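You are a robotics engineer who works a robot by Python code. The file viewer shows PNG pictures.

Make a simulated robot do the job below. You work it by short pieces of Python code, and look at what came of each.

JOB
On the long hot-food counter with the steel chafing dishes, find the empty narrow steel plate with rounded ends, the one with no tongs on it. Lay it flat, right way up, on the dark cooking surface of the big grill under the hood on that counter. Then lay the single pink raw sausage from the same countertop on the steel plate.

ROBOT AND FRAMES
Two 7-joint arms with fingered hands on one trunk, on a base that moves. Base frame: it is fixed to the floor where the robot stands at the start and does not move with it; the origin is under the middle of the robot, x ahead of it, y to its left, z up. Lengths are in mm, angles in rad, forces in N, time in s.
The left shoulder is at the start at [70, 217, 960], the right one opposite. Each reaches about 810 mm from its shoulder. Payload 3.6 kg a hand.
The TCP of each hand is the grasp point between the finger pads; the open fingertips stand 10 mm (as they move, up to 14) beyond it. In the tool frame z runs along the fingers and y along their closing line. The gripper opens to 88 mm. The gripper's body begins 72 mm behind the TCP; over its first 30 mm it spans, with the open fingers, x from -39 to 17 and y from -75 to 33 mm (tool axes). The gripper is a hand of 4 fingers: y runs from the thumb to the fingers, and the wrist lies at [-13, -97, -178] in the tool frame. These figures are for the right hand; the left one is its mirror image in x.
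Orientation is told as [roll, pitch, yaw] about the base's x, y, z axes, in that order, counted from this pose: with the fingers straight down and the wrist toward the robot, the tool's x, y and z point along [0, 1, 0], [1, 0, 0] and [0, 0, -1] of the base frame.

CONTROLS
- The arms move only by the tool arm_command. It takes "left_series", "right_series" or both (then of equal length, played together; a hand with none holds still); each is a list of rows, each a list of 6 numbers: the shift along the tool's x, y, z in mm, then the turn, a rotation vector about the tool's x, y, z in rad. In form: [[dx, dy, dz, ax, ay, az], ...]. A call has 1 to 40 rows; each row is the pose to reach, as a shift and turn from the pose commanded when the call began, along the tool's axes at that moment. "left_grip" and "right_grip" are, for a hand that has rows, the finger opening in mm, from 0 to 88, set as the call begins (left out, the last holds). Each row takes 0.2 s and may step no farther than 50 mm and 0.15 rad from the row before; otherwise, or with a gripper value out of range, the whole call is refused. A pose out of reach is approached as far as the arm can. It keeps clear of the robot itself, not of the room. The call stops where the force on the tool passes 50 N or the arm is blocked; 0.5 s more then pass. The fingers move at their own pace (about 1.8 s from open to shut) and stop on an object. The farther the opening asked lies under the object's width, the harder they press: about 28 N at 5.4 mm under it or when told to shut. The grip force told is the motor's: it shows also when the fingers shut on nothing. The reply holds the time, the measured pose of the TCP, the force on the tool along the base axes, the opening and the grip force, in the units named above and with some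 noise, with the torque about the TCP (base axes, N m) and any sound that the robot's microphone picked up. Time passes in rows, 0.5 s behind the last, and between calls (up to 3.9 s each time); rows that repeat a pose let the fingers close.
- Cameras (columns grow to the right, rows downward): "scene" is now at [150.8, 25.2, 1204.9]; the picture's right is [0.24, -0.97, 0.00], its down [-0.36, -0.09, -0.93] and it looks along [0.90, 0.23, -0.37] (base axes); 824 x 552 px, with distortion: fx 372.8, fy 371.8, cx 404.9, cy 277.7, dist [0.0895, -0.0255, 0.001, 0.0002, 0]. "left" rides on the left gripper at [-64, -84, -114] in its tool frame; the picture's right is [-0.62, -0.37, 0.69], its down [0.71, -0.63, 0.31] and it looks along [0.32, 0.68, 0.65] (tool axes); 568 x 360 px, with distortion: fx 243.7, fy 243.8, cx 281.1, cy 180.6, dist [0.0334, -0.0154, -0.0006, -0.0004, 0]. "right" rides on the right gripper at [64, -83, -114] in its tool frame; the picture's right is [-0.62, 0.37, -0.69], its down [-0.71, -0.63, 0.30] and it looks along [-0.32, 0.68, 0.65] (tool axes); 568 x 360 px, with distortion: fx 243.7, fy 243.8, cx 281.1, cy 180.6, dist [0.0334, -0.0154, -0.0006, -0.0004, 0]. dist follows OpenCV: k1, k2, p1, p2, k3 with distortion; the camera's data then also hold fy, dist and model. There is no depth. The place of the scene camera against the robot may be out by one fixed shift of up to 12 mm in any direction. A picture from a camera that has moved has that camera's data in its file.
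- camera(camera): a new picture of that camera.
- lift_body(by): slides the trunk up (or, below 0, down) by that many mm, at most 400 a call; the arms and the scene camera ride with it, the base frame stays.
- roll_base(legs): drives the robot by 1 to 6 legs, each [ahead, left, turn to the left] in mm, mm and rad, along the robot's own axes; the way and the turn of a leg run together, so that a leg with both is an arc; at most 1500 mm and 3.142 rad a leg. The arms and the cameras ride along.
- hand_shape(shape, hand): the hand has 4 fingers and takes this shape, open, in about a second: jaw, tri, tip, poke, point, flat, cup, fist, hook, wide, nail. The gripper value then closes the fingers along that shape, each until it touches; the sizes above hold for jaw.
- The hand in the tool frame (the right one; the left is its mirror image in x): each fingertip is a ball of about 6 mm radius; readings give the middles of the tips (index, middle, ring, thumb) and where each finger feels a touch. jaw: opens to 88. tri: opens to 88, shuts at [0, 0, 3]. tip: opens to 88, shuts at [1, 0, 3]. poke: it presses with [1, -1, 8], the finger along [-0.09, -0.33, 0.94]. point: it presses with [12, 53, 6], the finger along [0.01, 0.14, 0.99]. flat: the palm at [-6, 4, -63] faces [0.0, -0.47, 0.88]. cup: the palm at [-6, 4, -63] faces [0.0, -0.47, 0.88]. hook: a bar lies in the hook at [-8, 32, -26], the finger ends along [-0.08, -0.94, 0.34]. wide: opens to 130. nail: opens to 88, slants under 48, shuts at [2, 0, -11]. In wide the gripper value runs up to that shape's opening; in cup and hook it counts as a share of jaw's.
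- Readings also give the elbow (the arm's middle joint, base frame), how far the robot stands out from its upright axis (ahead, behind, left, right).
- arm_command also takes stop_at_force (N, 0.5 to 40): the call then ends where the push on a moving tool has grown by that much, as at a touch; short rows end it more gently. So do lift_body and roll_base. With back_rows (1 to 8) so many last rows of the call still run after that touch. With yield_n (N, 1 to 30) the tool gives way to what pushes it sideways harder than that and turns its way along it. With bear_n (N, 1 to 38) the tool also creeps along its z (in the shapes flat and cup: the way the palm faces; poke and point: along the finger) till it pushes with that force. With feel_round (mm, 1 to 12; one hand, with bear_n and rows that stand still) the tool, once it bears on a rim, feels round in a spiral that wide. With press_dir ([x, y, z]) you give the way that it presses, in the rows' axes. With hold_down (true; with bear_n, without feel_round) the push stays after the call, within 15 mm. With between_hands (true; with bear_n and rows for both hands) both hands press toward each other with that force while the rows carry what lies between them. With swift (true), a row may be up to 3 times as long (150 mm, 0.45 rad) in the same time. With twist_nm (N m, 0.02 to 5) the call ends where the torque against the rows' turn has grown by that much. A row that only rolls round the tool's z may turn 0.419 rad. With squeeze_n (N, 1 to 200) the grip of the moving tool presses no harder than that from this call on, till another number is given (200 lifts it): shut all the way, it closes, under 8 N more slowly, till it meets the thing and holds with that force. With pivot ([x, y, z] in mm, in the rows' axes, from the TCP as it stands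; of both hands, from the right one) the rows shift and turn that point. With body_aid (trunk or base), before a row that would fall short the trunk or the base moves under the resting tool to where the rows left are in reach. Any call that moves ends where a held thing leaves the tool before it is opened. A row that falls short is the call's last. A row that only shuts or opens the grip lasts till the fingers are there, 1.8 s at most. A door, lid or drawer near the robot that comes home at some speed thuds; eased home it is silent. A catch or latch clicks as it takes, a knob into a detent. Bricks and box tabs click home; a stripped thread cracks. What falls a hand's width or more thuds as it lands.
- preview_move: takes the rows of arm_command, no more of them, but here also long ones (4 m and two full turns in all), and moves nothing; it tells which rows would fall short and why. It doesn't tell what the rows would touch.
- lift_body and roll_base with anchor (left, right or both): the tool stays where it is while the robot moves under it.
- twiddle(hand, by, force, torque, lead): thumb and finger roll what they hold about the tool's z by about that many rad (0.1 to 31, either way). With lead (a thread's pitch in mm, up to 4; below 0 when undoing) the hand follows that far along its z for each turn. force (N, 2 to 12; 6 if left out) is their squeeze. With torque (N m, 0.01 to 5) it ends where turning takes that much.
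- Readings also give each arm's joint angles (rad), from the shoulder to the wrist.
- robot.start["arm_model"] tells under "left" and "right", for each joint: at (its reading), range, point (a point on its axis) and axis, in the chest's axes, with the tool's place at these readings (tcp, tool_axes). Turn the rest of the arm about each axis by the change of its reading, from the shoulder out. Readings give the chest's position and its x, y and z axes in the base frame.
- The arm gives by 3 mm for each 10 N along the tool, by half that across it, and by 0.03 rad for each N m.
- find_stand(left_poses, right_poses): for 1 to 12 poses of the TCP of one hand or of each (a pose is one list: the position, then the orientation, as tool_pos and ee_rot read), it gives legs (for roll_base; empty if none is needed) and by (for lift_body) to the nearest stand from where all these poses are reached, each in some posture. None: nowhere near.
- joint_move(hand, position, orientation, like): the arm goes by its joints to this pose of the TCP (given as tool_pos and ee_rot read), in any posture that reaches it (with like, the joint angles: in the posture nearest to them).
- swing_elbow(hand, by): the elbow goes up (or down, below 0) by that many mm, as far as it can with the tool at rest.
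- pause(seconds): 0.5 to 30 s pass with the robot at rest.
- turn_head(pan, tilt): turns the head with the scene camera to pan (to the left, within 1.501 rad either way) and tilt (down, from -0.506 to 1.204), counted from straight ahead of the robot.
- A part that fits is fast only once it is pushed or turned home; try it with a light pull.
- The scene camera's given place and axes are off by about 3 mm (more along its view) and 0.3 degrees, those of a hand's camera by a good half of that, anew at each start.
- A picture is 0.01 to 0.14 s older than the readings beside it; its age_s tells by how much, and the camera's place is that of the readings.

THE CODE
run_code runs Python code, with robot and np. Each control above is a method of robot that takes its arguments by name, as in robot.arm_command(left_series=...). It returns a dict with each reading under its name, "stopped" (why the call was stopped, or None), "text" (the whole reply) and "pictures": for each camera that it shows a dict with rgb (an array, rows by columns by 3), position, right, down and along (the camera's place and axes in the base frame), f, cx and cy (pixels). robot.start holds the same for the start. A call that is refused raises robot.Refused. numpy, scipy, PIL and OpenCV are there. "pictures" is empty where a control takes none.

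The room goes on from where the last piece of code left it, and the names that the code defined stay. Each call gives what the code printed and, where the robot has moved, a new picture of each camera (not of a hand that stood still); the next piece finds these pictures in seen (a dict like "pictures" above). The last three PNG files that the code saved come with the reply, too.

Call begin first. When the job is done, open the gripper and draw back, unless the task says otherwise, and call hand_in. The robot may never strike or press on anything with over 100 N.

Request:
begin()

```text
The code runs in /workdir/runs/start0.
time_s: 0.0
left_tool_pos: [385.0, 217.9, 1219.5]
left_ee_rot: [-0.001, 0.0, 0.002]
left_wrist_force: [0.0, 0.2, -0.2]
left_ft_torque: [0.02, 0.0, 0.02]
left_grip_width: 87.6
left_grip_force: 0.1
left_shape: jaw
left_fingertips: [[-3.8, 49.8, 1.6], [9.5, 50.2, 2.9], [23.0, 50.5, -0.6], [0.1, -50.0, 1.2]]
left_joint angles: [0.033, 2.475, 0.834, 1.447, 2.265, -1.639, 0.529]
left_elbow: [83.0, 373.7, 1193.2]
right_tool_pos: [453.8, -140.5, 1173.0]
right_ee_rot: [0.0, -0.002, 0.0]
right_wrist_force: [0.3, 0.1, 0.8]
right_ft_torque: [0.0, -0.05, -0.01]
right_grip_width: 87.2
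right_grip_force: 0.1
right_shape: jaw
right_fingertips: [[5.5, 48.4, 2.4], [-9.4, 50.8, 3.4], [-22.9, 49.5, -0.6], [-0.3, -50.4, 0.9]]
right_joint angles: [2.183, 0.59, -1.107, 1.449, -1.658, 2.011, -2.307]
right_elbow: [263.1, -350.0, 1111.3]
trunk travel left (down, up): [-450.0, 490.0]
robot x, y, heading: [1.1, -0.5, 0.003]
stands out: [517.0, 324.0, 450.0, 427.0]
chest position: [-1.3, 0.1, 960.5]
chest axes: [[1.0, 0.0, 0.0], [0.0, 1.0, 0.0], [0.0, 0.0, 1.0]]
head pan, tilt: [0.246, 0.384]
at 0 s; pictures: scene, right, left
```

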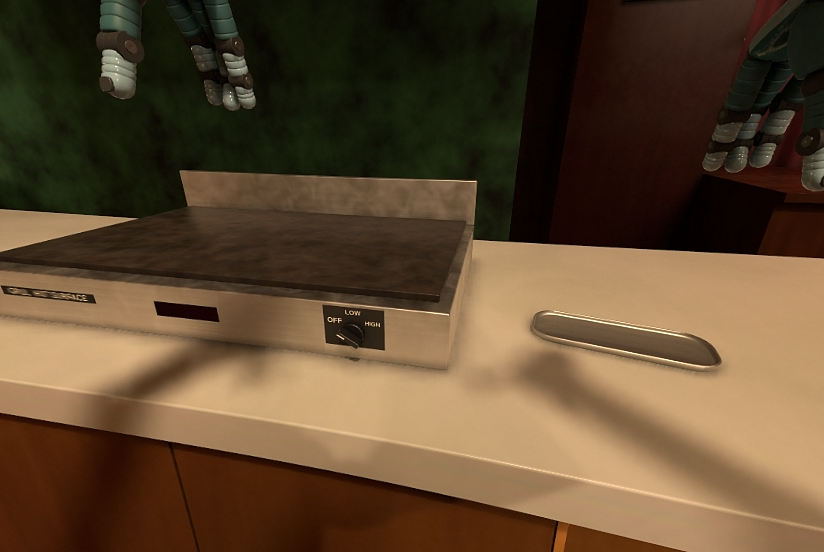

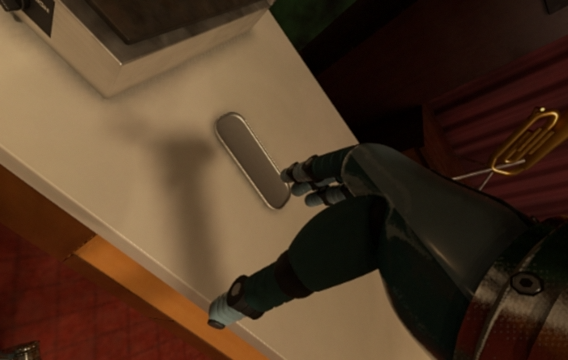

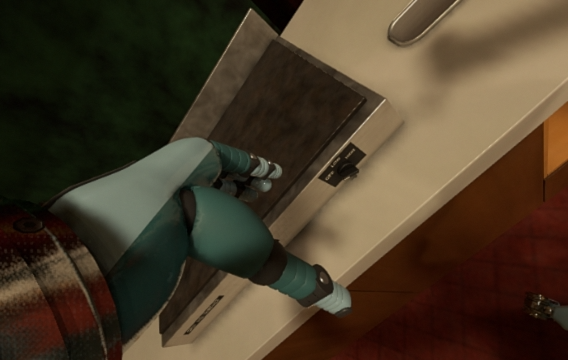

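```python
from PIL import Image
import numpy as np, cv2, json
print(robot.start.keys())
print(robot.start['arm_model'])
pics={}
def save(name,p,scale=1):
    im=Image.fromarray(p['rgb'])
    if scale!=1: im=im.resize((int(im.width*scale),int(im.height*scale)),Image.LANCZOS)
    im.save(name+'.png'); pics[name]=p
p0=robot.start['pictures']; 
print({k:v for k,v in p0['scene'].items() if k!='rgb'})
for n,(pan,tilt) in {'L':(1.2,0.35),'R':(-1.2,0.35),'M':(-0.4,0.4)}.items():
    r=robot.turn_head(pan=pan,tilt=tilt)
    r=robot.camera(camera='scene')
    save('look'+n,r['pictures']['scene'])
print(r['text'])
```

```text
dict_keys(['stopped', 'text', 'time_s', 'left_tool_pos', 'left_ee_rot', 'left_wrist_force', 'left_ft_torque', 'left_grip_width', 'left_grip_force', 'left_shape', 'left_fingertips', 'left_joint angles', 'left_elbow', 'right_tool_pos', 'right_ee_rot', 'right_wrist_force', 'right_ft_torque', 'right_grip_width', 'right_grip_force', 'right_shape', 'right_fingertips', 'right_joint angles', 'right_elbow', 'trunk travel left (down, up)', 'robot x, y, heading', 'stands out', 'chest position', 'chest axes', 'head pan, tilt', 'pictures', 'arm_model'])
{'left': {'at': [0.03368, 2.47435, 0.83409, 1.44758, 2.26579, -1.63852, 0.52814], 'range': [[-1.15192, 2.96706], [-0.40143, 2.56563], [-2.56563, 2.56563], [0.03491, 2.51327], [-2.86234, 2.86234], [-2.00713, 2.00713], [-3.00197, 3.00197]], 'point': [[70.0, 149.2, 0.0], [70.0, 217.2, 0.0], [67.8, 268.7, 65.3], [81.8, 371.8, 231.6], [145.6, 340.0, 311.9], [287.8, 229.9, 437.8], [321.0, 229.9, 393.9]], 'axis': [[0.0, -1.0, 0.0], [0.9994, 0.0, 0.0336], [0.0264, -0.6188, -0.7851], [0.7542, 0.5277, -0.3906], [-0.6479, 0.5014, -0.5735], [-0.401, -0.8646, -0.3029], [-0.6024, -0.0003, 0.7982]], 'slides': [False, False, False, False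, False, False, False], 'tcp': [384.9, 217.3, 260.0], 'tool_axes': [[-0.0015, 1.0, -0.0008], [1.0, 0.0015, 0.0007], [0.0007, -0.0008, -1.0]]}, 'right': {'at': [2.18341, 0.58975, -1.10567, 1.44932, -1.65824, 2.00992, -2.30733], 'range': [[-1.15192, 2.96706], [-0.40143, 2.56563], [-2.56563, 2.56563], [0.03491, 2.51327], [-2.86234, 2.86234], [-2.00713, 2.00713], [-3.00197, 3.00197]], 'point': [[70.0, -149.2, 0.0], [70.0, -217.2, 0.0], [126.5, -263.4, 39.7], [262.8, -349.7, 151.5], [305.7, -299.2, 236.0], [356.2, -152.1, 390.9], [389.3, -152.1, 346.9]], 'axis': [[0.0, -1.0, 0.0], [0.5751, 0.0, -0.8181], [0.68, -0.5561, 0.4779], [-0.718, -0.3728, 0.5878], [0.23, 0.67, 0.7058], [-0.5917, 0.6721, -0.4452], [0.6015, 0.0005, -0.7988]], 'slides': [False, False, False, False, False, False, False], 'tcp': [453.0, -139.4, 213.0], 'tool_axes': [[0.0001, 1.0, 0.0007], [1.0, -0.0001, -0.0003], [-0.0003, 0.0007, -1.0]]}}
{'position': array([ 150.8,   25.2, 1204.9]), 'right': array([ 0.243, -0.97 ,  0.   ]), 'down': array([-0.3633, -0.091 , -0.9272]), 'along': array([ 0.8994,  0.2253, -0.3745]), 'f': 372.8, 'cx': 404.9, 'cy': 277.7, 'fy': 371.8, 'dist': array([ 0.0895, -0.0255,  0.001 ,  0.0002,  0.    ]), 'model': 'radial', 'age_s': 0.045}
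taken
at 6 s; pictures: scene, lookL.png, lookR.png, lookM.png
```

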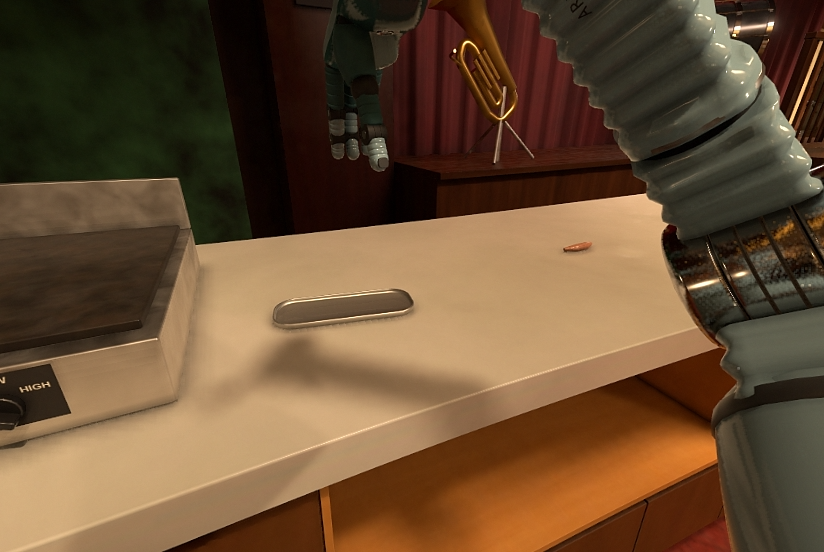

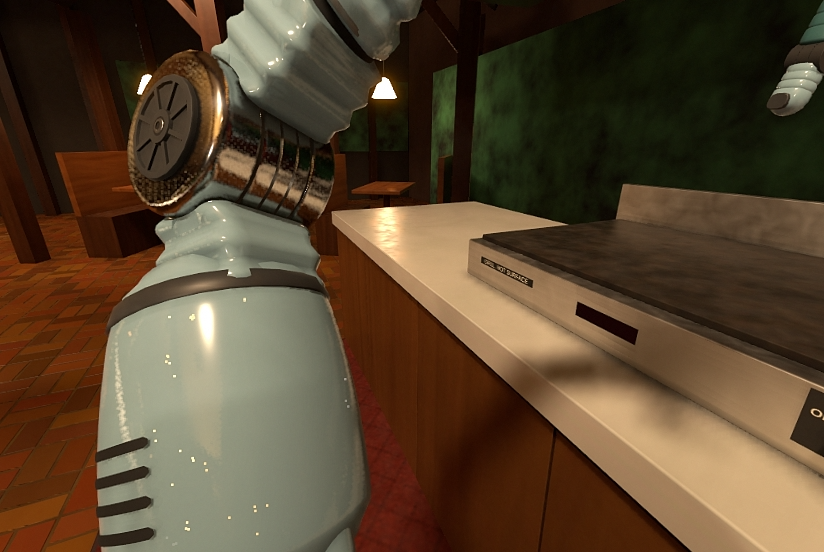

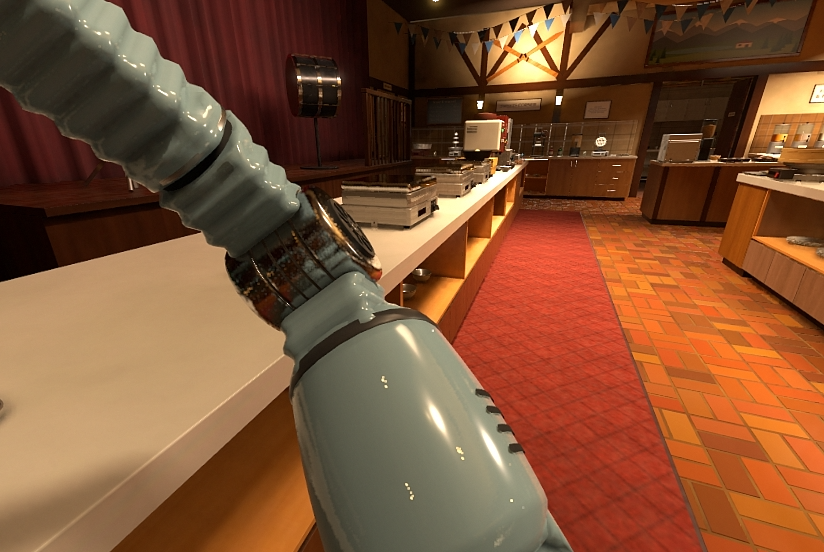

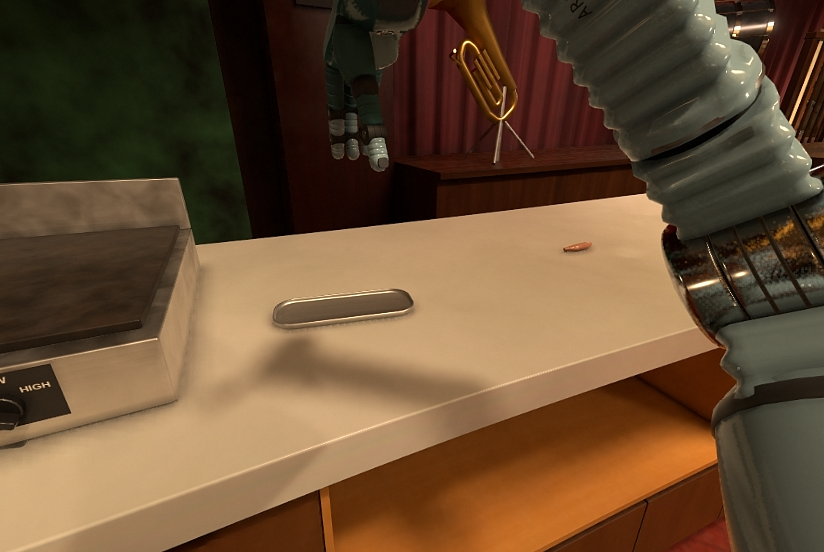

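```python
from scipy.spatial.transform import Rotation as Rot
def ray(p,u,v):
    K=np.array([[p['f'],0,p['cx']],[0,p.get('fy',p['f']),p['cy']],[0,0,1]])
    x,y=cv2.undistortPoints(np.array([[[u,v]]],float),K,np.array(p['dist']))[0,0]
    d=np.array(p['right'])*x+np.array(p['down'])*y+np.array(p['along'])
    return np.array(p['position'],float),d/np.linalg.norm(d)
def onz(p,u,v,z):
    o,d=ray(p,u,v); return o+d*(z-o[2])/d[2]
def tri(*obs):
    A=np.zeros((3,3));b=np.zeros(3);rs=[]
    for p,u,v in obs:
        o,d=ray(p,u,v);M=np.eye(3)-np.outer(d,d);A+=M;b+=M@o;rs.append((o,M))
    X=np.linalg.solve(A,b)
    return X,[round(float(np.linalg.norm(M@(X-o))),1) for o,M in rs]
def proj(p,X):
    X=np.atleast_2d(np.array(X,float))
    R=np.array([p['right'],p['down'],p['along']])
    K=np.array([[p['f'],0,p['cx']],[0,p.get('fy',p['f']),p['cy']],[0,0,1]])
    c=(X-p['position'])@R.T
    return cv2.projectPoints(c,np.zeros(3),np.zeros(3),K,np.array(p['dist']))[0][:,0]
def crop(name,p,x0,y0,x1,y1,s=4,gain=1.0):
    a=np.clip(p['rgb'][y0:y1,x0:x1].astype(float)*gain,0,255).astype(np.uint8)
    Image.fromarray(a).resize(((x1-x0)*s,(y1-y0)*s),Image.BICUBIC).save(name+'.png')
np.set_printoptions(precision=1,suppress=True)
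S,Rr,Ll=p0['scene'],p0['right'],p0['left']
print('grill corner bottom',tri((S,447,369),(Rr,107,97),(Ll,404,120)))
print('grill cook corner',tri((S,439,295),(Rr,128,43),(Ll,366,98)))
print('plate left end',tri((S,531,322),(Rr,222,114),(Ll,392,43)))
print('plate right end',tri((S,721,360),(Rr,283,207)))
robot.turn_head(pan=0.3,tilt=-0.45)
r=robot.camera(camera='scene'); save('up',r['pictures']['scene'])
crop('c1',S,510,290,740,390,4)
crop('c2',pics['lookM'],540,225,620,270,10)
```

```text
grill corner bottom (array([633.9,  73.2, 860.8]), [6.4, 3.6, 5.8])
grill cook corner (array([656.6,  92.5, 968.3]), [7.4, 7.7, 2.4])
plate left end (array([822.6, -58.4, 856.7]), [5.1, 6.5, 2.9])
plate right end (array([ 749.4, -318.9,  870.2]), [4.8, 4.8])
at 7 s; pictures: scene, up.png, c1.png, c2.png
```

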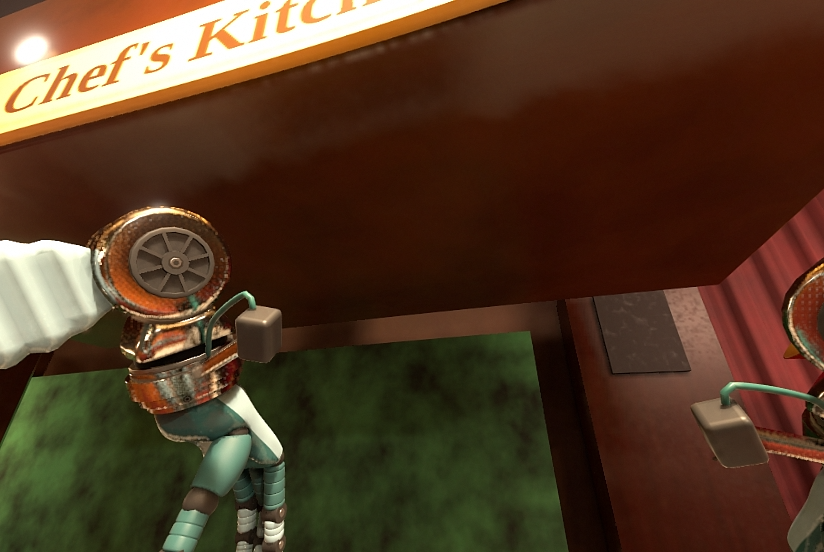

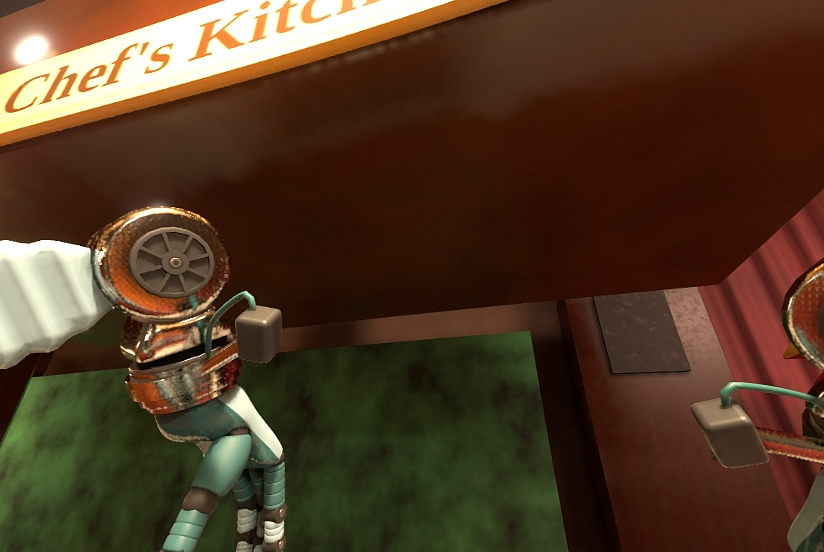

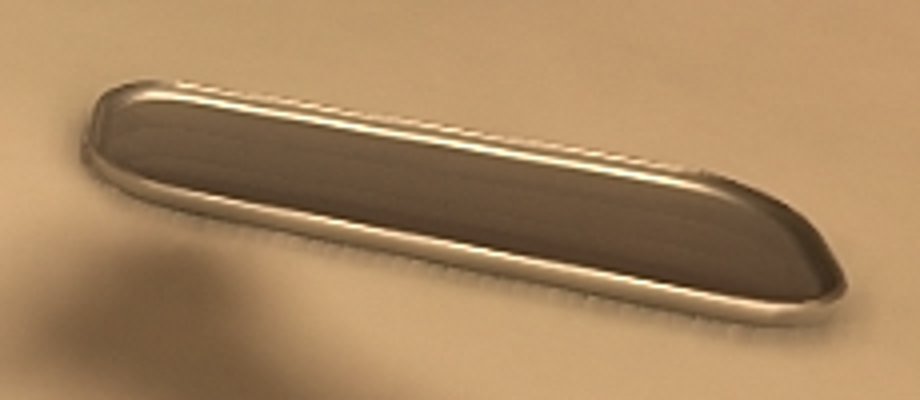

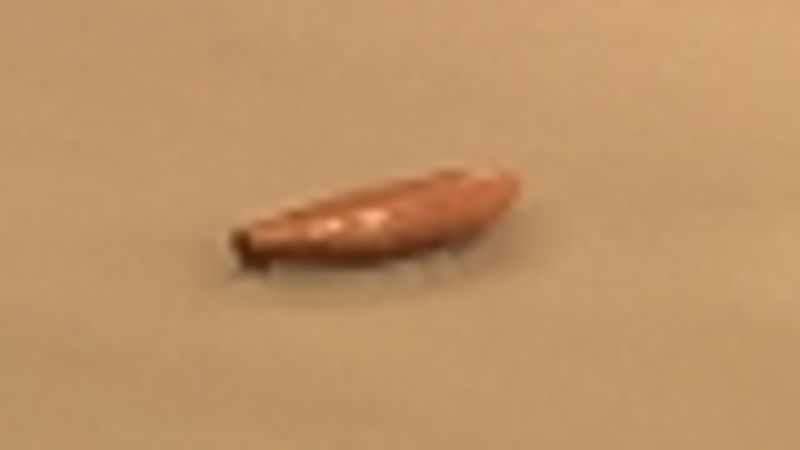

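```python
Z=858
M=pics['lookM']
print('edge',onz(S,0,379,Z),onz(S,447,459,Z),onz(S,823,515,Z),onz(M,0,510,Z),onz(M,690,330,Z))
print('back edge',onz(S,480,240,Z),onz(S,823,258,Z))
print('plate',[onz(S,u,v,Z+10) for u,v in [(531,325),(721,362),(555,311),(685,333),(560,340),(690,367)]])
print('plate',[onz(M,u,v,Z+10) for u,v in [(273,316),(414,300),(295,298),(392,289),(295,324),(398,312)]])
print('saus',[onz(M,u,v,Z+10) for u,v in [(563,250),(592,244)]])
print('grill',[onz(S,u,v,965) for u,v in [(439,295),(465,222),(188,207),(0,256)]])
print('grill',[onz(pics['lookL'],u,v,965) for u,v in [(483,236),(617,219)]])
U=pics['up']
for u,v in [(718,285),(0,147),(510,0),(823,190)]: print(ray(U,u,v))
print(robot.find_stand(right_poses=[[785,-190,870,0,0,-0.27],[785,-190,1050,0,0,-0.27]]))
print(robot.find_stand(right_poses=[[785,-190,870,0,0,-0.27],[785,-190,1050,0,0,-0.27],[780,280,980,0,0,0]]))
```

```text
edge [469.1 701.3 858. ] [470.4  56.9 858. ] [ 503.4 -289.9  858. ] [531.3 206.2 858. ] [ 490.7 -720.9  858. ]
back edge [1367.3   74.5  858. ] [1393.  -809.8  858. ]
plate [array([792.3, -50.6, 868. ]), array([ 747.9, -313.4,  868. ]), array([862.6, -98.6, 868. ]), array([ 831.3, -299. ,  868. ]), array([751., -94., 868.]), array([ 721.1, -264.9,  868. ])]
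plate [array([801.7, -54.8, 868. ]), array([ 760.1, -320.1,  868. ]), array([ 863.1, -101.9,  868. ]), array([ 827. , -298.3,  868. ]), array([755.7, -87.3, 868. ]), array([ 725.3, -271.3,  868. ])]
saus [array([ 885., -824.,  868.]), array([ 893.9, -936.8,  868. ])]
grill [array([670.6, 101.3, 965. ]), array([1159.4,  109.7,  965. ]), array([1132.3,  961.8,  965. ]), array([650.1, 931.7, 965. ])]
grill [array([647.6, 949.3, 965. ]), array([1160.5,  983.2,  965. ])]
(array([ 127.4,   23.8, 1286.8]), array([ 0.9, -0.4,  0.3]))
(array([ 127.4,   23.8, 1286.8]), array([0.3, 0.8, 0.5]))
(array([ 127.4,   23.8, 1286.8]), array([ 0.5, -0.1,  0.9]))
(array([ 127.4,   23.8, 1286.8]), array([ 0.7, -0.5,  0.4]))
{'stopped': None, 'text': 'legs: [[75.0, 0.0, 0.0], [0.0, 0.0, 0.524]]\nby: 100.0', 'legs': [[75.0, 0.0, 0.0], [0.0, 0.0, 0.524]], 'by': 100.0, 'pictures': {}}
{'stopped': None, 'text': 'legs: [[75.0, 75.0, 0.0], [0.0, 0.0, 1.047]]\nby: 100.0', 'legs': [[75.0, 75.0, 0.0], [0.0, 0.0, 1.047]], 'by': 100.0, 'pictures': {}}
at 7 s; pictures: scene
```

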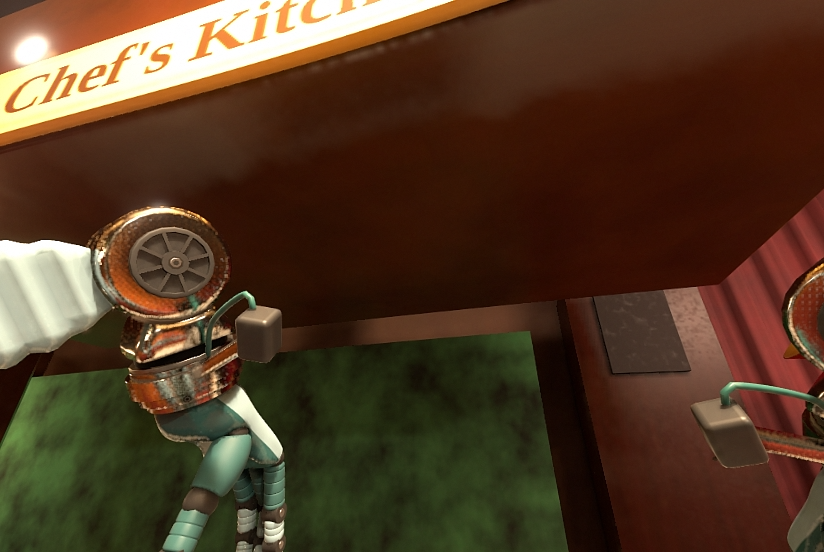

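```python
r=robot.turn_head(pan=0,tilt=1.2)
r=robot.camera(camera='scene'); save('down',r['pictures']['scene'])
D=pics['down']; print(D['position'])
crop('c1',D,0,0,824,552,1,2.0)
```

```text
[ 110.3   -0.1 1134. ]
at 9 s; pictures: scene, down.png, c1.png
```

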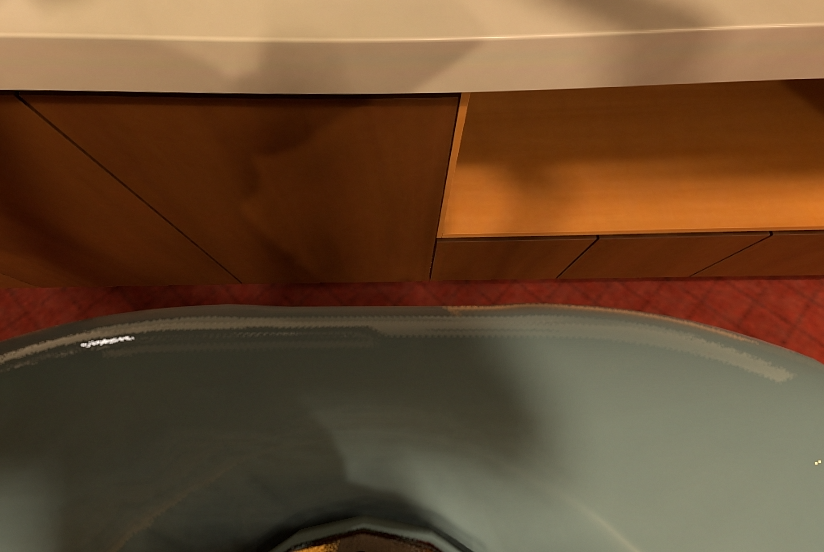

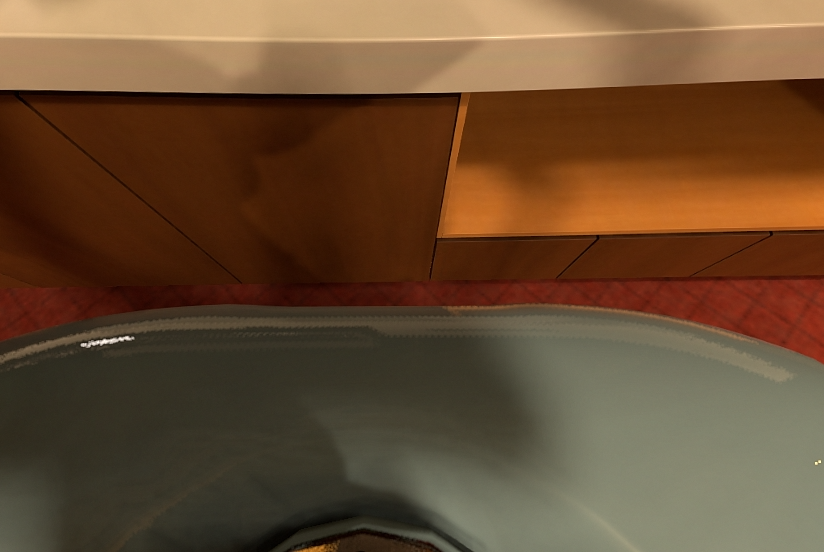

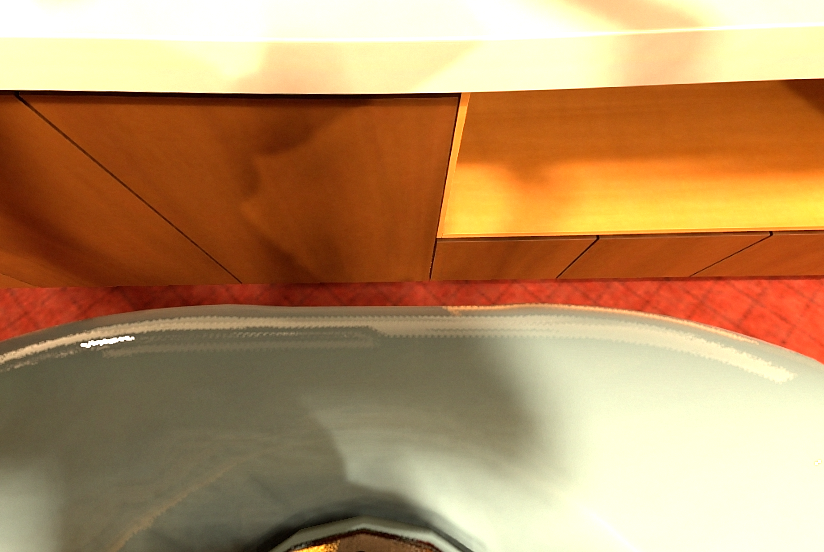

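```python
print(onz(D,412,41,Z),onz(D,100,36,Z),onz(D,750,27,Z),onz(D,412,281,0),onz(D,100,286,0),onz(D,750,276,0))
print(tri((D,458,94),(S,556,521)),tri((D,16,94),(S,170,443)))
print(onz(Ll,528,305,60),onz(Rr,35,348,60))
crop('c1',Ll,440,230,568,360,5,2.5)
crop('c2',Rr,0,230,128,360,5,2.5)
```

```text
[477.   -7.6 858. ] [474.3 299.6 858. ] [ 484.2 -340.9  858. ] [540.5 -23.6   0. ] [525.9 944.5   0. ] [  557.8 -1071.1     0. ]
(array([487.8, -65.9, 783.9]), [0.8, 0.8]) (array([482.6, 455.5, 777.1]), [0.6, 0.6])
[303.9 206.4  60. ] [ 283.7 -227.2   60. ]
at 9 s; pictures: c1.png, c2.png
```

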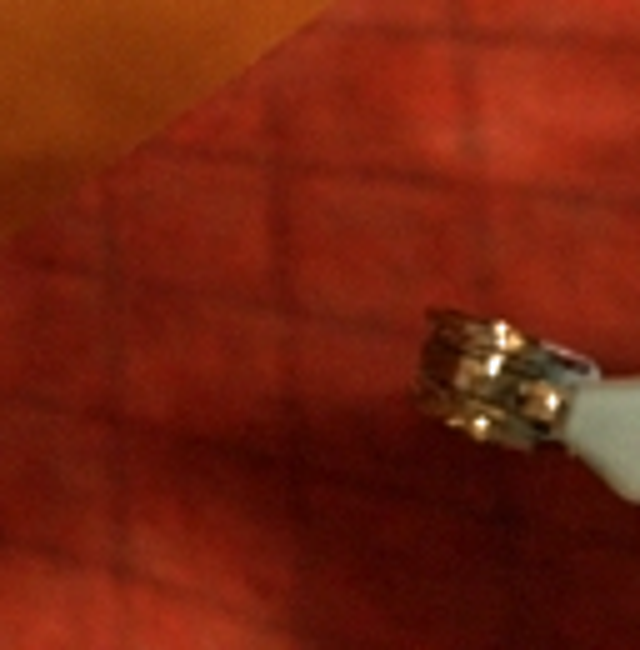

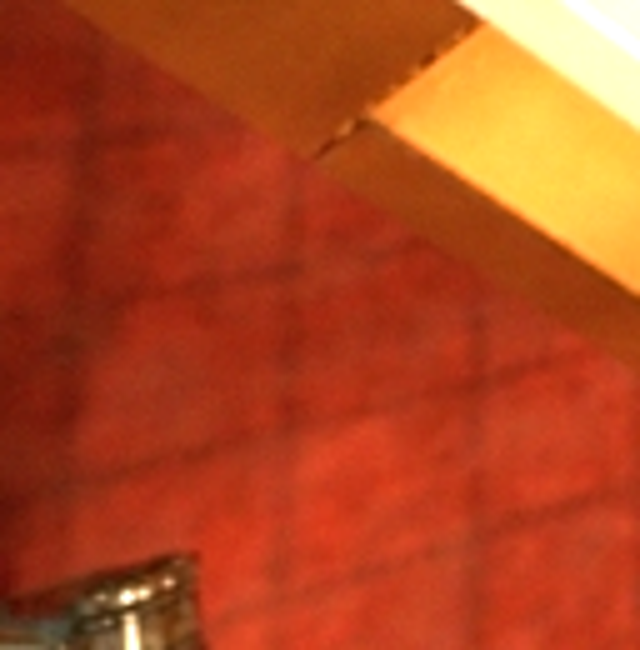

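```python
R0=np.array([[0,1,0],[1,0,0],[0,0,-1]],float).T
def Rof(rpy): return Rot.from_euler('xyz',rpy).as_matrix()@R0
def rpyof(R): return Rot.from_matrix(R@R0.T).as_euler('xyz')
last={}
def show(r,h='right'):
    global last
    last=r
    ks=['stopped','time_s']+[h+'_'+k for k in ['tool_pos','ee_rot','wrist_force','ft_torque','grip_width','grip_force','elbow']]+['robot x, y, heading','chest position']
    print({k:r.get(k) for k in ks})
r=robot.turn_head(pan=0.3,tilt=-0.45)
r=robot.roll_base(legs=[[110,0,0]]); show(r)
print(r['text'])
r=robot.camera(camera='scene'); save('up2',r['pictures']['scene'])
```

```text
{'stopped': None, 'time_s': 14.2, 'right_tool_pos': [563.2, -138.9, 1173.6], 'right_ee_rot': [0.0, -0.002, 0.0], 'right_wrist_force': [0.0, 0.3, 0.7], 'right_ft_torque': [0.0, -0.02, 0.01], 'right_grip_width': 87.2, 'right_grip_force': 0.0, 'right_elbow': [374.6, -350.0, 1111.4], 'robot x, y, heading': [111.1, -2.3, -0.002], 'chest position': [110.8, 0.2, 960.8]}
time_s: 14.2
left_tool_pos: [495.0, 217.6, 1221.0]
left_ee_rot: [-0.003, -0.002, 0.002]
left_wrist_force: [-0.9, 0.1, -0.7]
left_ft_torque: [0.01, -0.01, -0.01]
left_grip_width: 87.6
left_grip_force: 0.0
left_shape: jaw
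left_fingertips: [[-3.8, 49.8, 1.6], [9.5, 50.2, 2.9], [23.0, 50.5, -0.6], [0.1, -50.0, 1.2]]
left_joint angles: [0.035, 2.473, 0.834, 1.449, 2.265, -1.639, 0.529]
left_elbow: [193.2, 370.6, 1191.5]
right_tool_pos: [563.2, -138.9, 1173.6]
right_ee_rot: [0.0, -0.002, 0.0]
right_wrist_force: [0.0, 0.3, 0.7]
right_ft_torque: [0.0, -0.02, 0.01]
right_grip_width: 87.2
right_grip_force: 0.0
right_shape: jaw
right_fingertips: [[5.5, 48.4, 2.4], [-9.4, 50.8, 3.4], [-22.9, 49.5, -0.6], [-0.3, -50.4, 0.9]]
right_joint angles: [2.183, 0.588, -1.107, 1.447, -1.658, 2.009, -2.307]
right_elbow: [374.6, -350.0, 1111.4]
trunk travel left (down, up): [-450.0, 490.0]
robot x, y, heading: [111.1, -2.3, -0.002]
stands out: [516.0, 320.0, 451.0, 426.0]
chest position: [110.8, 0.2, 960.8]
chest axes: [[1.0, -0.0001, 0.0009], [0.0001, 1.0, -0.0006], [-0.0009, 0.0006, 1.0]]
head pan, tilt: [0.3, -0.449]
at 14 s; pictures: scene, right, left, up2.png
```

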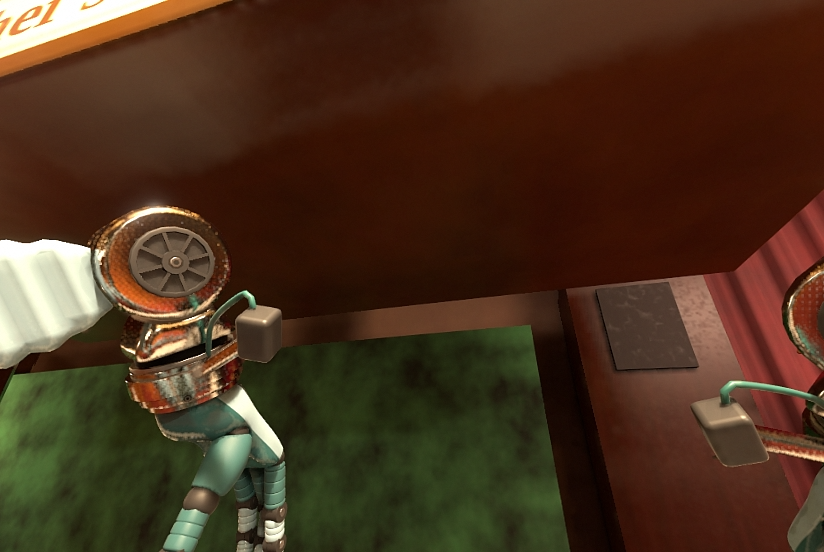

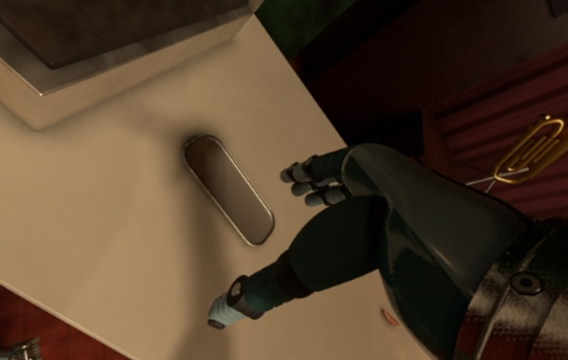

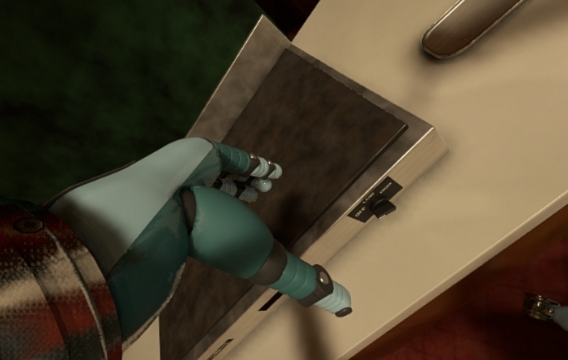

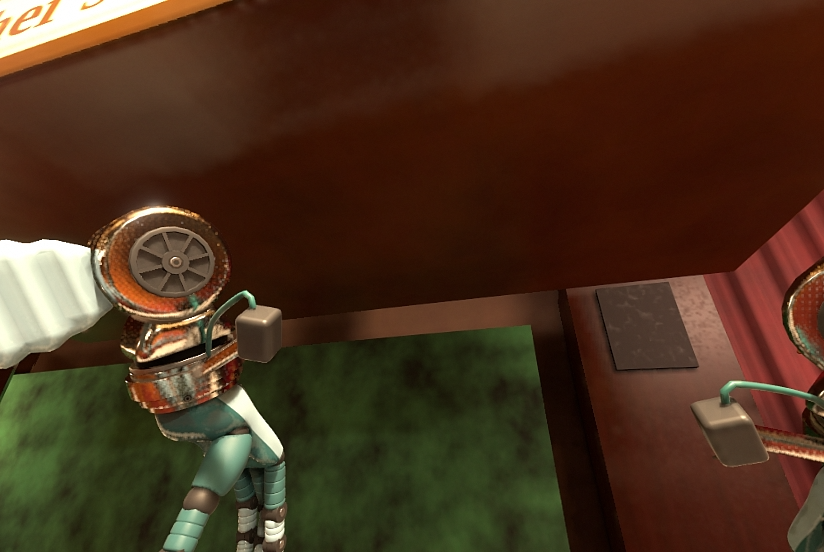

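```python
U2=pics['up2']
print(tri((U,718,285),(U2,732,271)))
# front edge: line along y
def ez(p,u,v):
    o,d=ray(p,u,v); return o[0],o[2],d[0]/d[2]
a=ez(U,0,147); b=ez(U2,0,77)
z=(b[0]-a[0]+a[2]*a[1]-b[2]*b[1])/(a[2]-b[2]); print(z,a[0]+a[2]*(z-a[1]))
R1=seen['right'];L1=seen['left']
r=robot.turn_head(pan=-0.25,tilt=0.55)
r=robot.camera(camera='scene'); S1=r['pictures']['scene']; save('s1',S1)
crop('c1',R1,165,115,295,260,6,1.5)
crop('c2',L1,400,0,540,80,6,1.5)
```

```text
(array([1673. , -673. , 1873.4]), [2.0, 2.0])
1886.5932521123723 475.1527892063192
at 16 s; pictures: scene, s1.png, c1.png, c2.png
```

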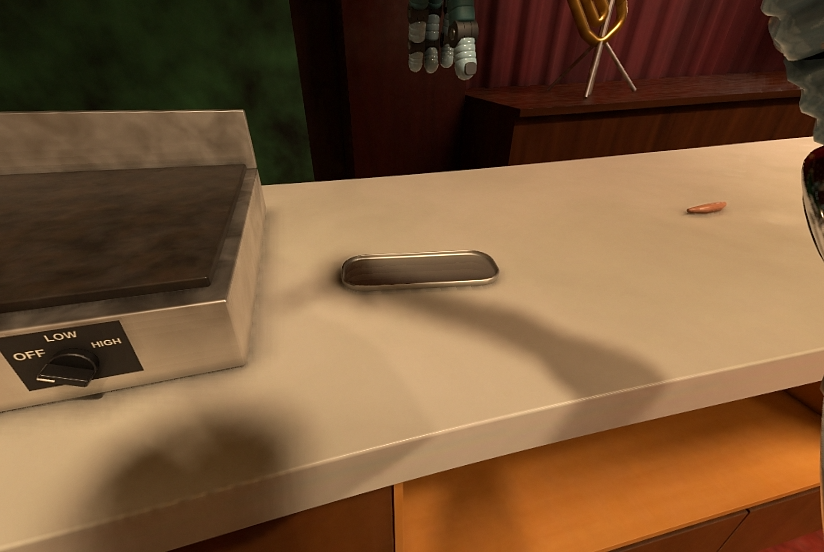

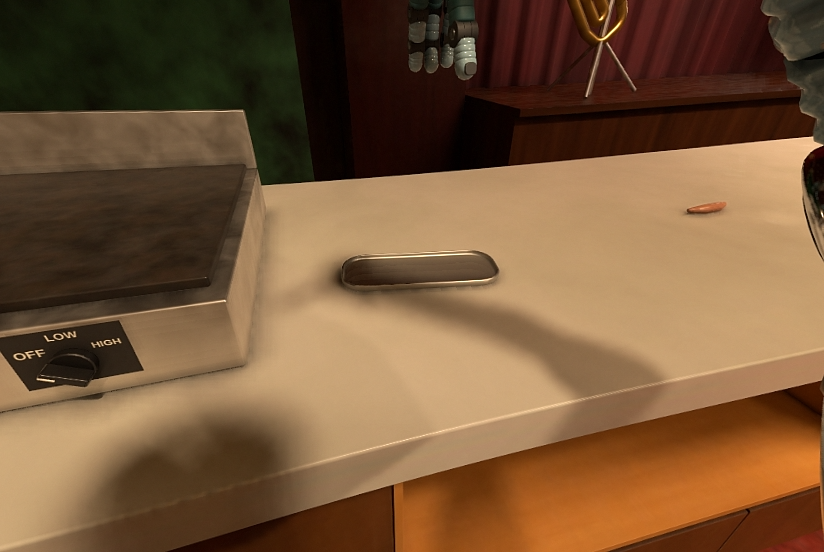

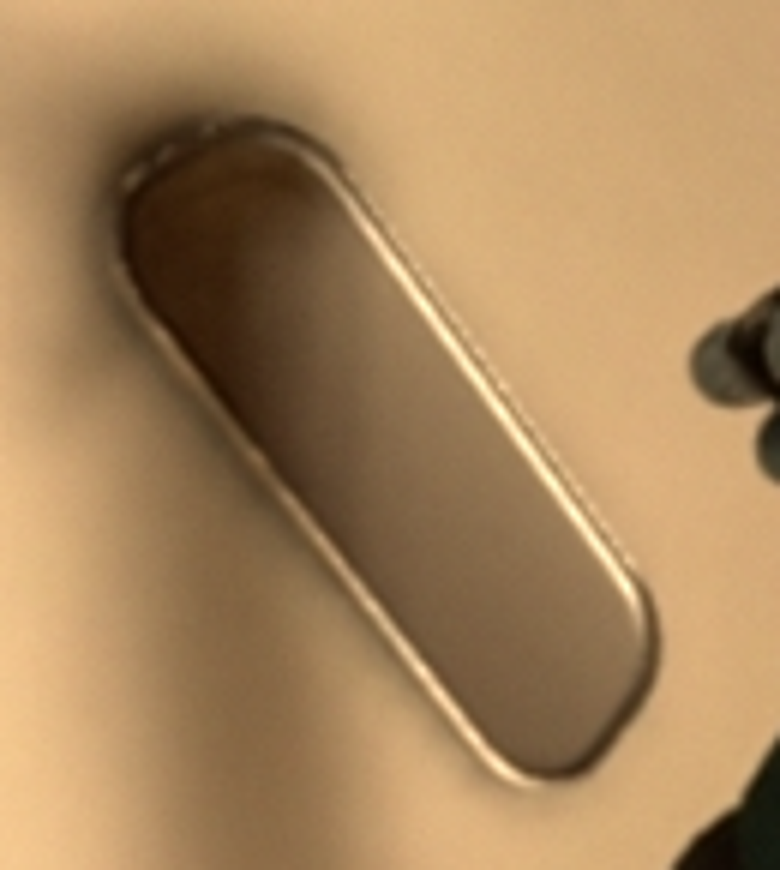

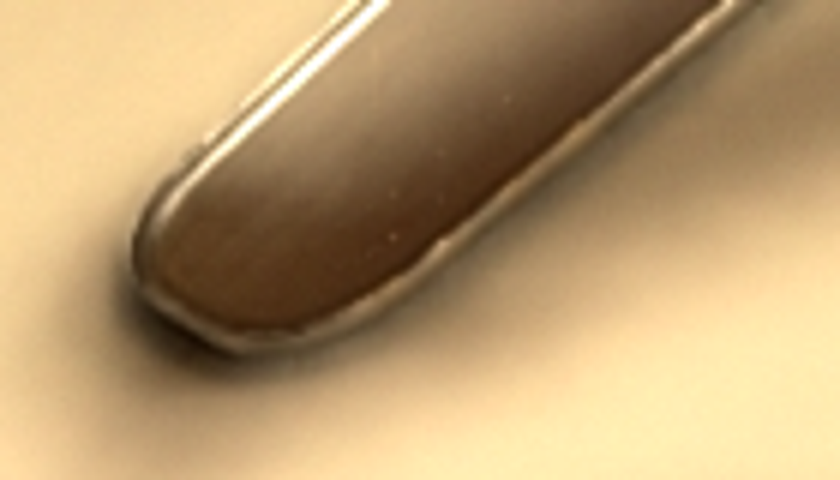

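```python
def state():
    global last
    last=robot.pause(seconds=0.5); return last
def rows_to(p0_,R0_,p1,R1_,step=30,astep=0.1,nmin=1):
    d=R0_.T@(np.array(p1,float)-p0_); rv=Rot.from_matrix(R0_.T@R1_).as_rotvec()
    n=max(nmin,int(np.ceil(np.linalg.norm(d)/step)),int(np.ceil(np.linalg.norm(rv)/astep)))
    return [list(map(float,np.r_[d,rv]*(i+1)/n)) for i in range(n)]
def move(pos,rpy=None,h='right',step=30,astep=0.1,hold=0,grip=None,prev=False,**kw):
    global last
    p=np.array(last[h+'_tool_pos']);R=Rof(last[h+'_ee_rot'])
    R1_=R if rpy is None else Rof(rpy)
    rows=rows_to(p,R,pos,R1_,step,astep); rows+= [rows[-1]]*hold
    a={h+'_series':rows}
    if prev:
        print(robot.preview_move(**a)['text']); return
    if grip is not None: a[h+'_grip']=grip
    r=robot.arm_command(**a,**kw); show(r,h); return r
r=robot.lift_body(by=130); show(r)
move([700,-175,1030],[0,0,-0.17],prev=True)
move([793,-187,865],[0,0,-0.17],prev=True)
```

```text
{'stopped': None, 'time_s': 18.0, 'right_tool_pos': [564.4, -139.5, 1302.0], 'right_ee_rot': [0.0, 0.0, 0.0], 'right_wrist_force': [-0.2, -0.3, 0.2], 'right_ft_torque': [-0.02, 0.0, 0.0], 'right_grip_width': 87.2, 'right_grip_force': 0.1, 'right_elbow': [374.5, -350.7, 1241.5], 'robot x, y, heading': [111.0, -2.2, -0.002], 'chest position': [112.4, -0.2, 1089.4]}
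every row is in reach
right fingertips at the last pose, as now bent (base frame): [[749.0, -178.0, 1029.0], [748.0, -192.0, 1028.0], [745.0, -206.0, 1031.0], [651.0, -166.0, 1030.0]]
every row is in reach
right fingertips at the last pose, as now bent (base frame): [[842.0, -190.0, 864.0], [841.0, -204.0, 863.0], [838.0, -218.0, 866.0], [744.0, -178.0, 865.0]]
at 18 s; pictures: scene, right, left
```

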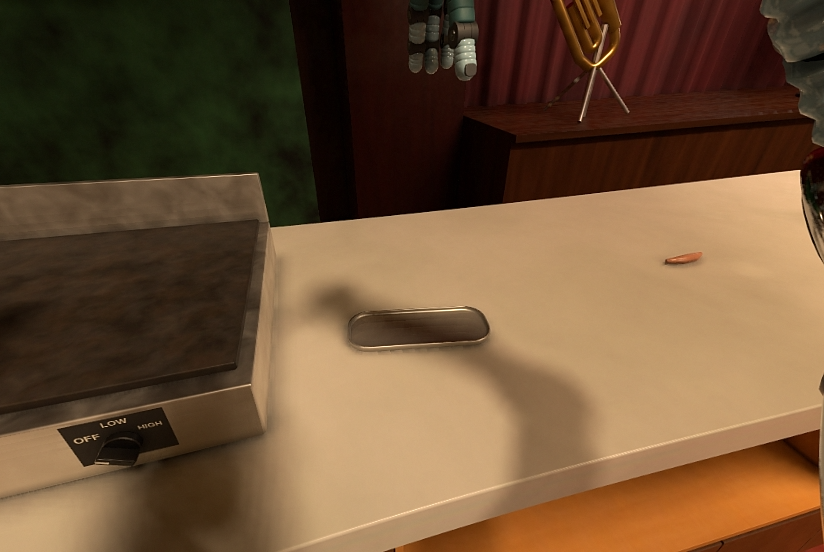

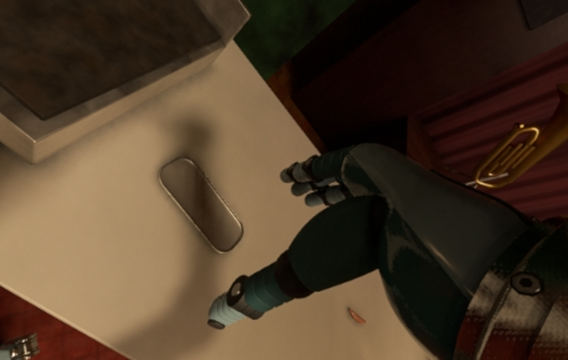

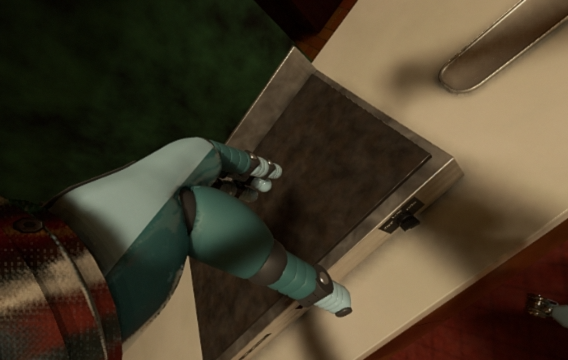

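```python
S2,R2,L2=seen['scene'],seen['right'],seen['left']
move([770,-200,1010],[0,0,-0.17])
r=robot.hand_shape(shape='wide',hand='right'); show(r); print(r['right_fingertips'])
R3=robot.camera(camera='right')['pictures']['right']
crop('c1',R3,0,0,568,360,2,1.4)
```

```text
{'stopped': None, 'time_s': 21.8, 'right_tool_pos': [770.3, -198.4, 1011.8], 'right_ee_rot': [-0.002, -0.002, -0.172], 'right_wrist_force': [-0.4, -0.4, -0.1], 'right_ft_torque': [0.02, -0.04, 0.0], 'right_grip_width': 87.2, 'right_grip_force': 0.0, 'right_elbow': [410.2, -373.4, 1133.3], 'robot x, y, heading': [111.0, -2.2, -0.002], 'chest position': [110.9, 0.5, 1089.0]}
{'stopped': None, 'time_s': 22.7, 'right_tool_pos': [770.7, -198.2, 1011.4], 'right_ee_rot': [-0.002, -0.001, -0.172], 'right_wrist_force': [-0.6, 0.4, 0.3], 'right_ft_torque': [-0.03, 0.02, 0.0], 'right_grip_width': 128.1, 'right_grip_force': 0.0, 'right_elbow': [410.2, -373.4, 1133.3], 'robot x, y, heading': [111.0, -2.2, -0.002], 'chest position': [111.4, 0.4, 1089.0]}
[[4.6, 69.7, -10.6], [-8.8, 69.7, -9.8], [-23.2, 69.3, -11.9], [0.1, -70.4, -11.8]]
at 23 s; pictures: scene, right, c1.png
```

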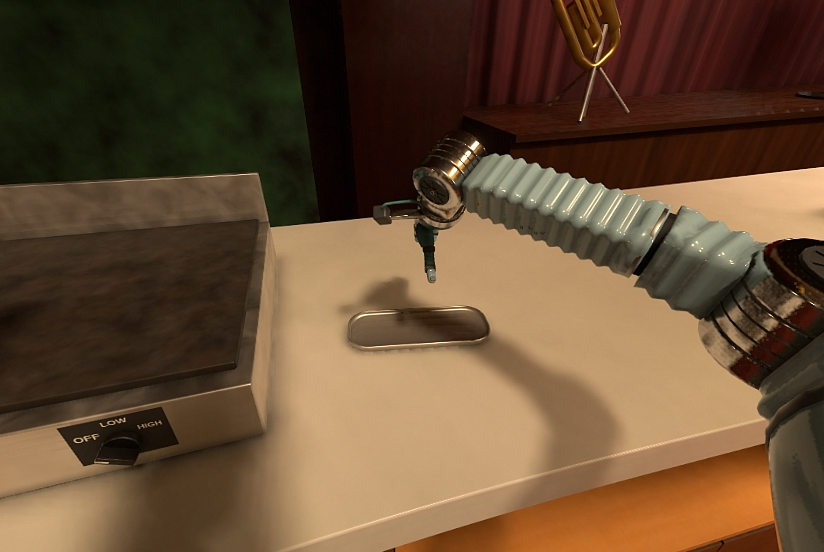

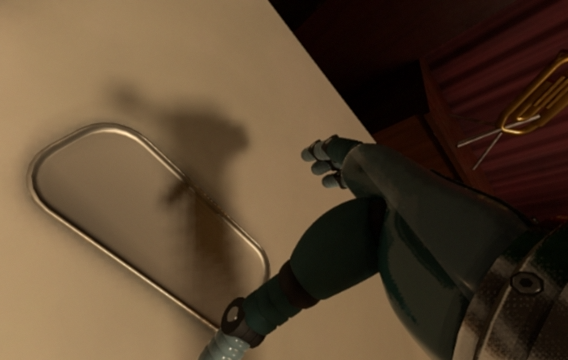

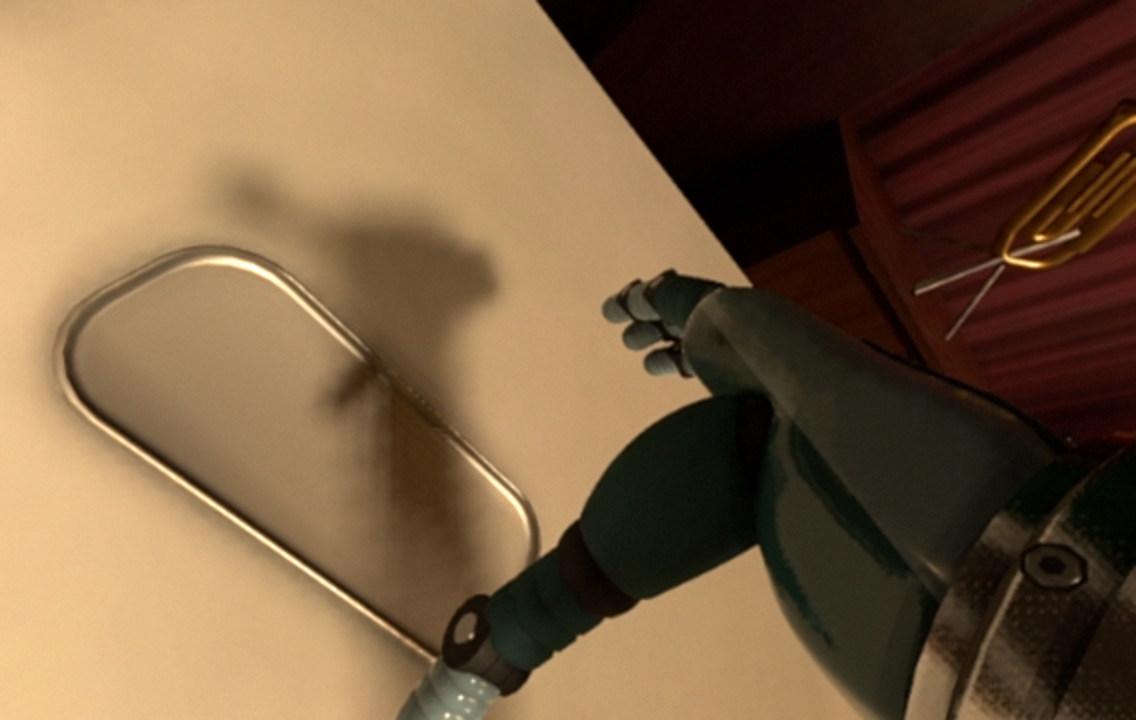

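```python
def ortho(p,c,yaw,z,w,h,s=3,gain=1.3):
    # image: up = +along yaw (ahead), right = -left
    ex=np.array([np.cos(yaw),np.sin(yaw)]);ey=np.array([-np.sin(yaw),np.cos(yaw)])
    uu,vv=np.meshgrid(np.arange(int(w*s)),np.arange(int(h*s)))
    a=(h*s/2-vv)/s;b=(w*s/2-uu)/s
    X=np.stack([c[0]+a*ex[0]+b*ey[0],c[1]+a*ex[1]+b*ey[1],np.full(a.shape,z)],-1)
    q=proj(p,X.reshape(-1,3)).reshape(a.shape+(2,)).astype(np.float32)
    im=cv2.remap(p['rgb'],q[...,0],q[...,1],cv2.INTER_CUBIC)
    im=np.clip(im*gain,0,255).astype(np.uint8)
    for k in range(-200,201,50):
        x=int(w*s/2+k*s);y=int(h*s/2+k*s)
        if 0<=x<im.shape[1]: im[::6,x]=(0,255,255)
        if 0<=y<im.shape[0]: im[y,::6]=(0,255,255)
    return im
c=[793,-187]
ims=[ortho(p,c,-0.17,868,330,160,2) for p in [R3,R1,R2,L2,S1,S2]]
Image.fromarray(np.vstack([np.hstack(ims[0:2]),np.hstack(ims[2:4]),np.hstack(ims[4:6])])).save('c1.png')
```

```text
at 23 s; pictures: c1.png
```

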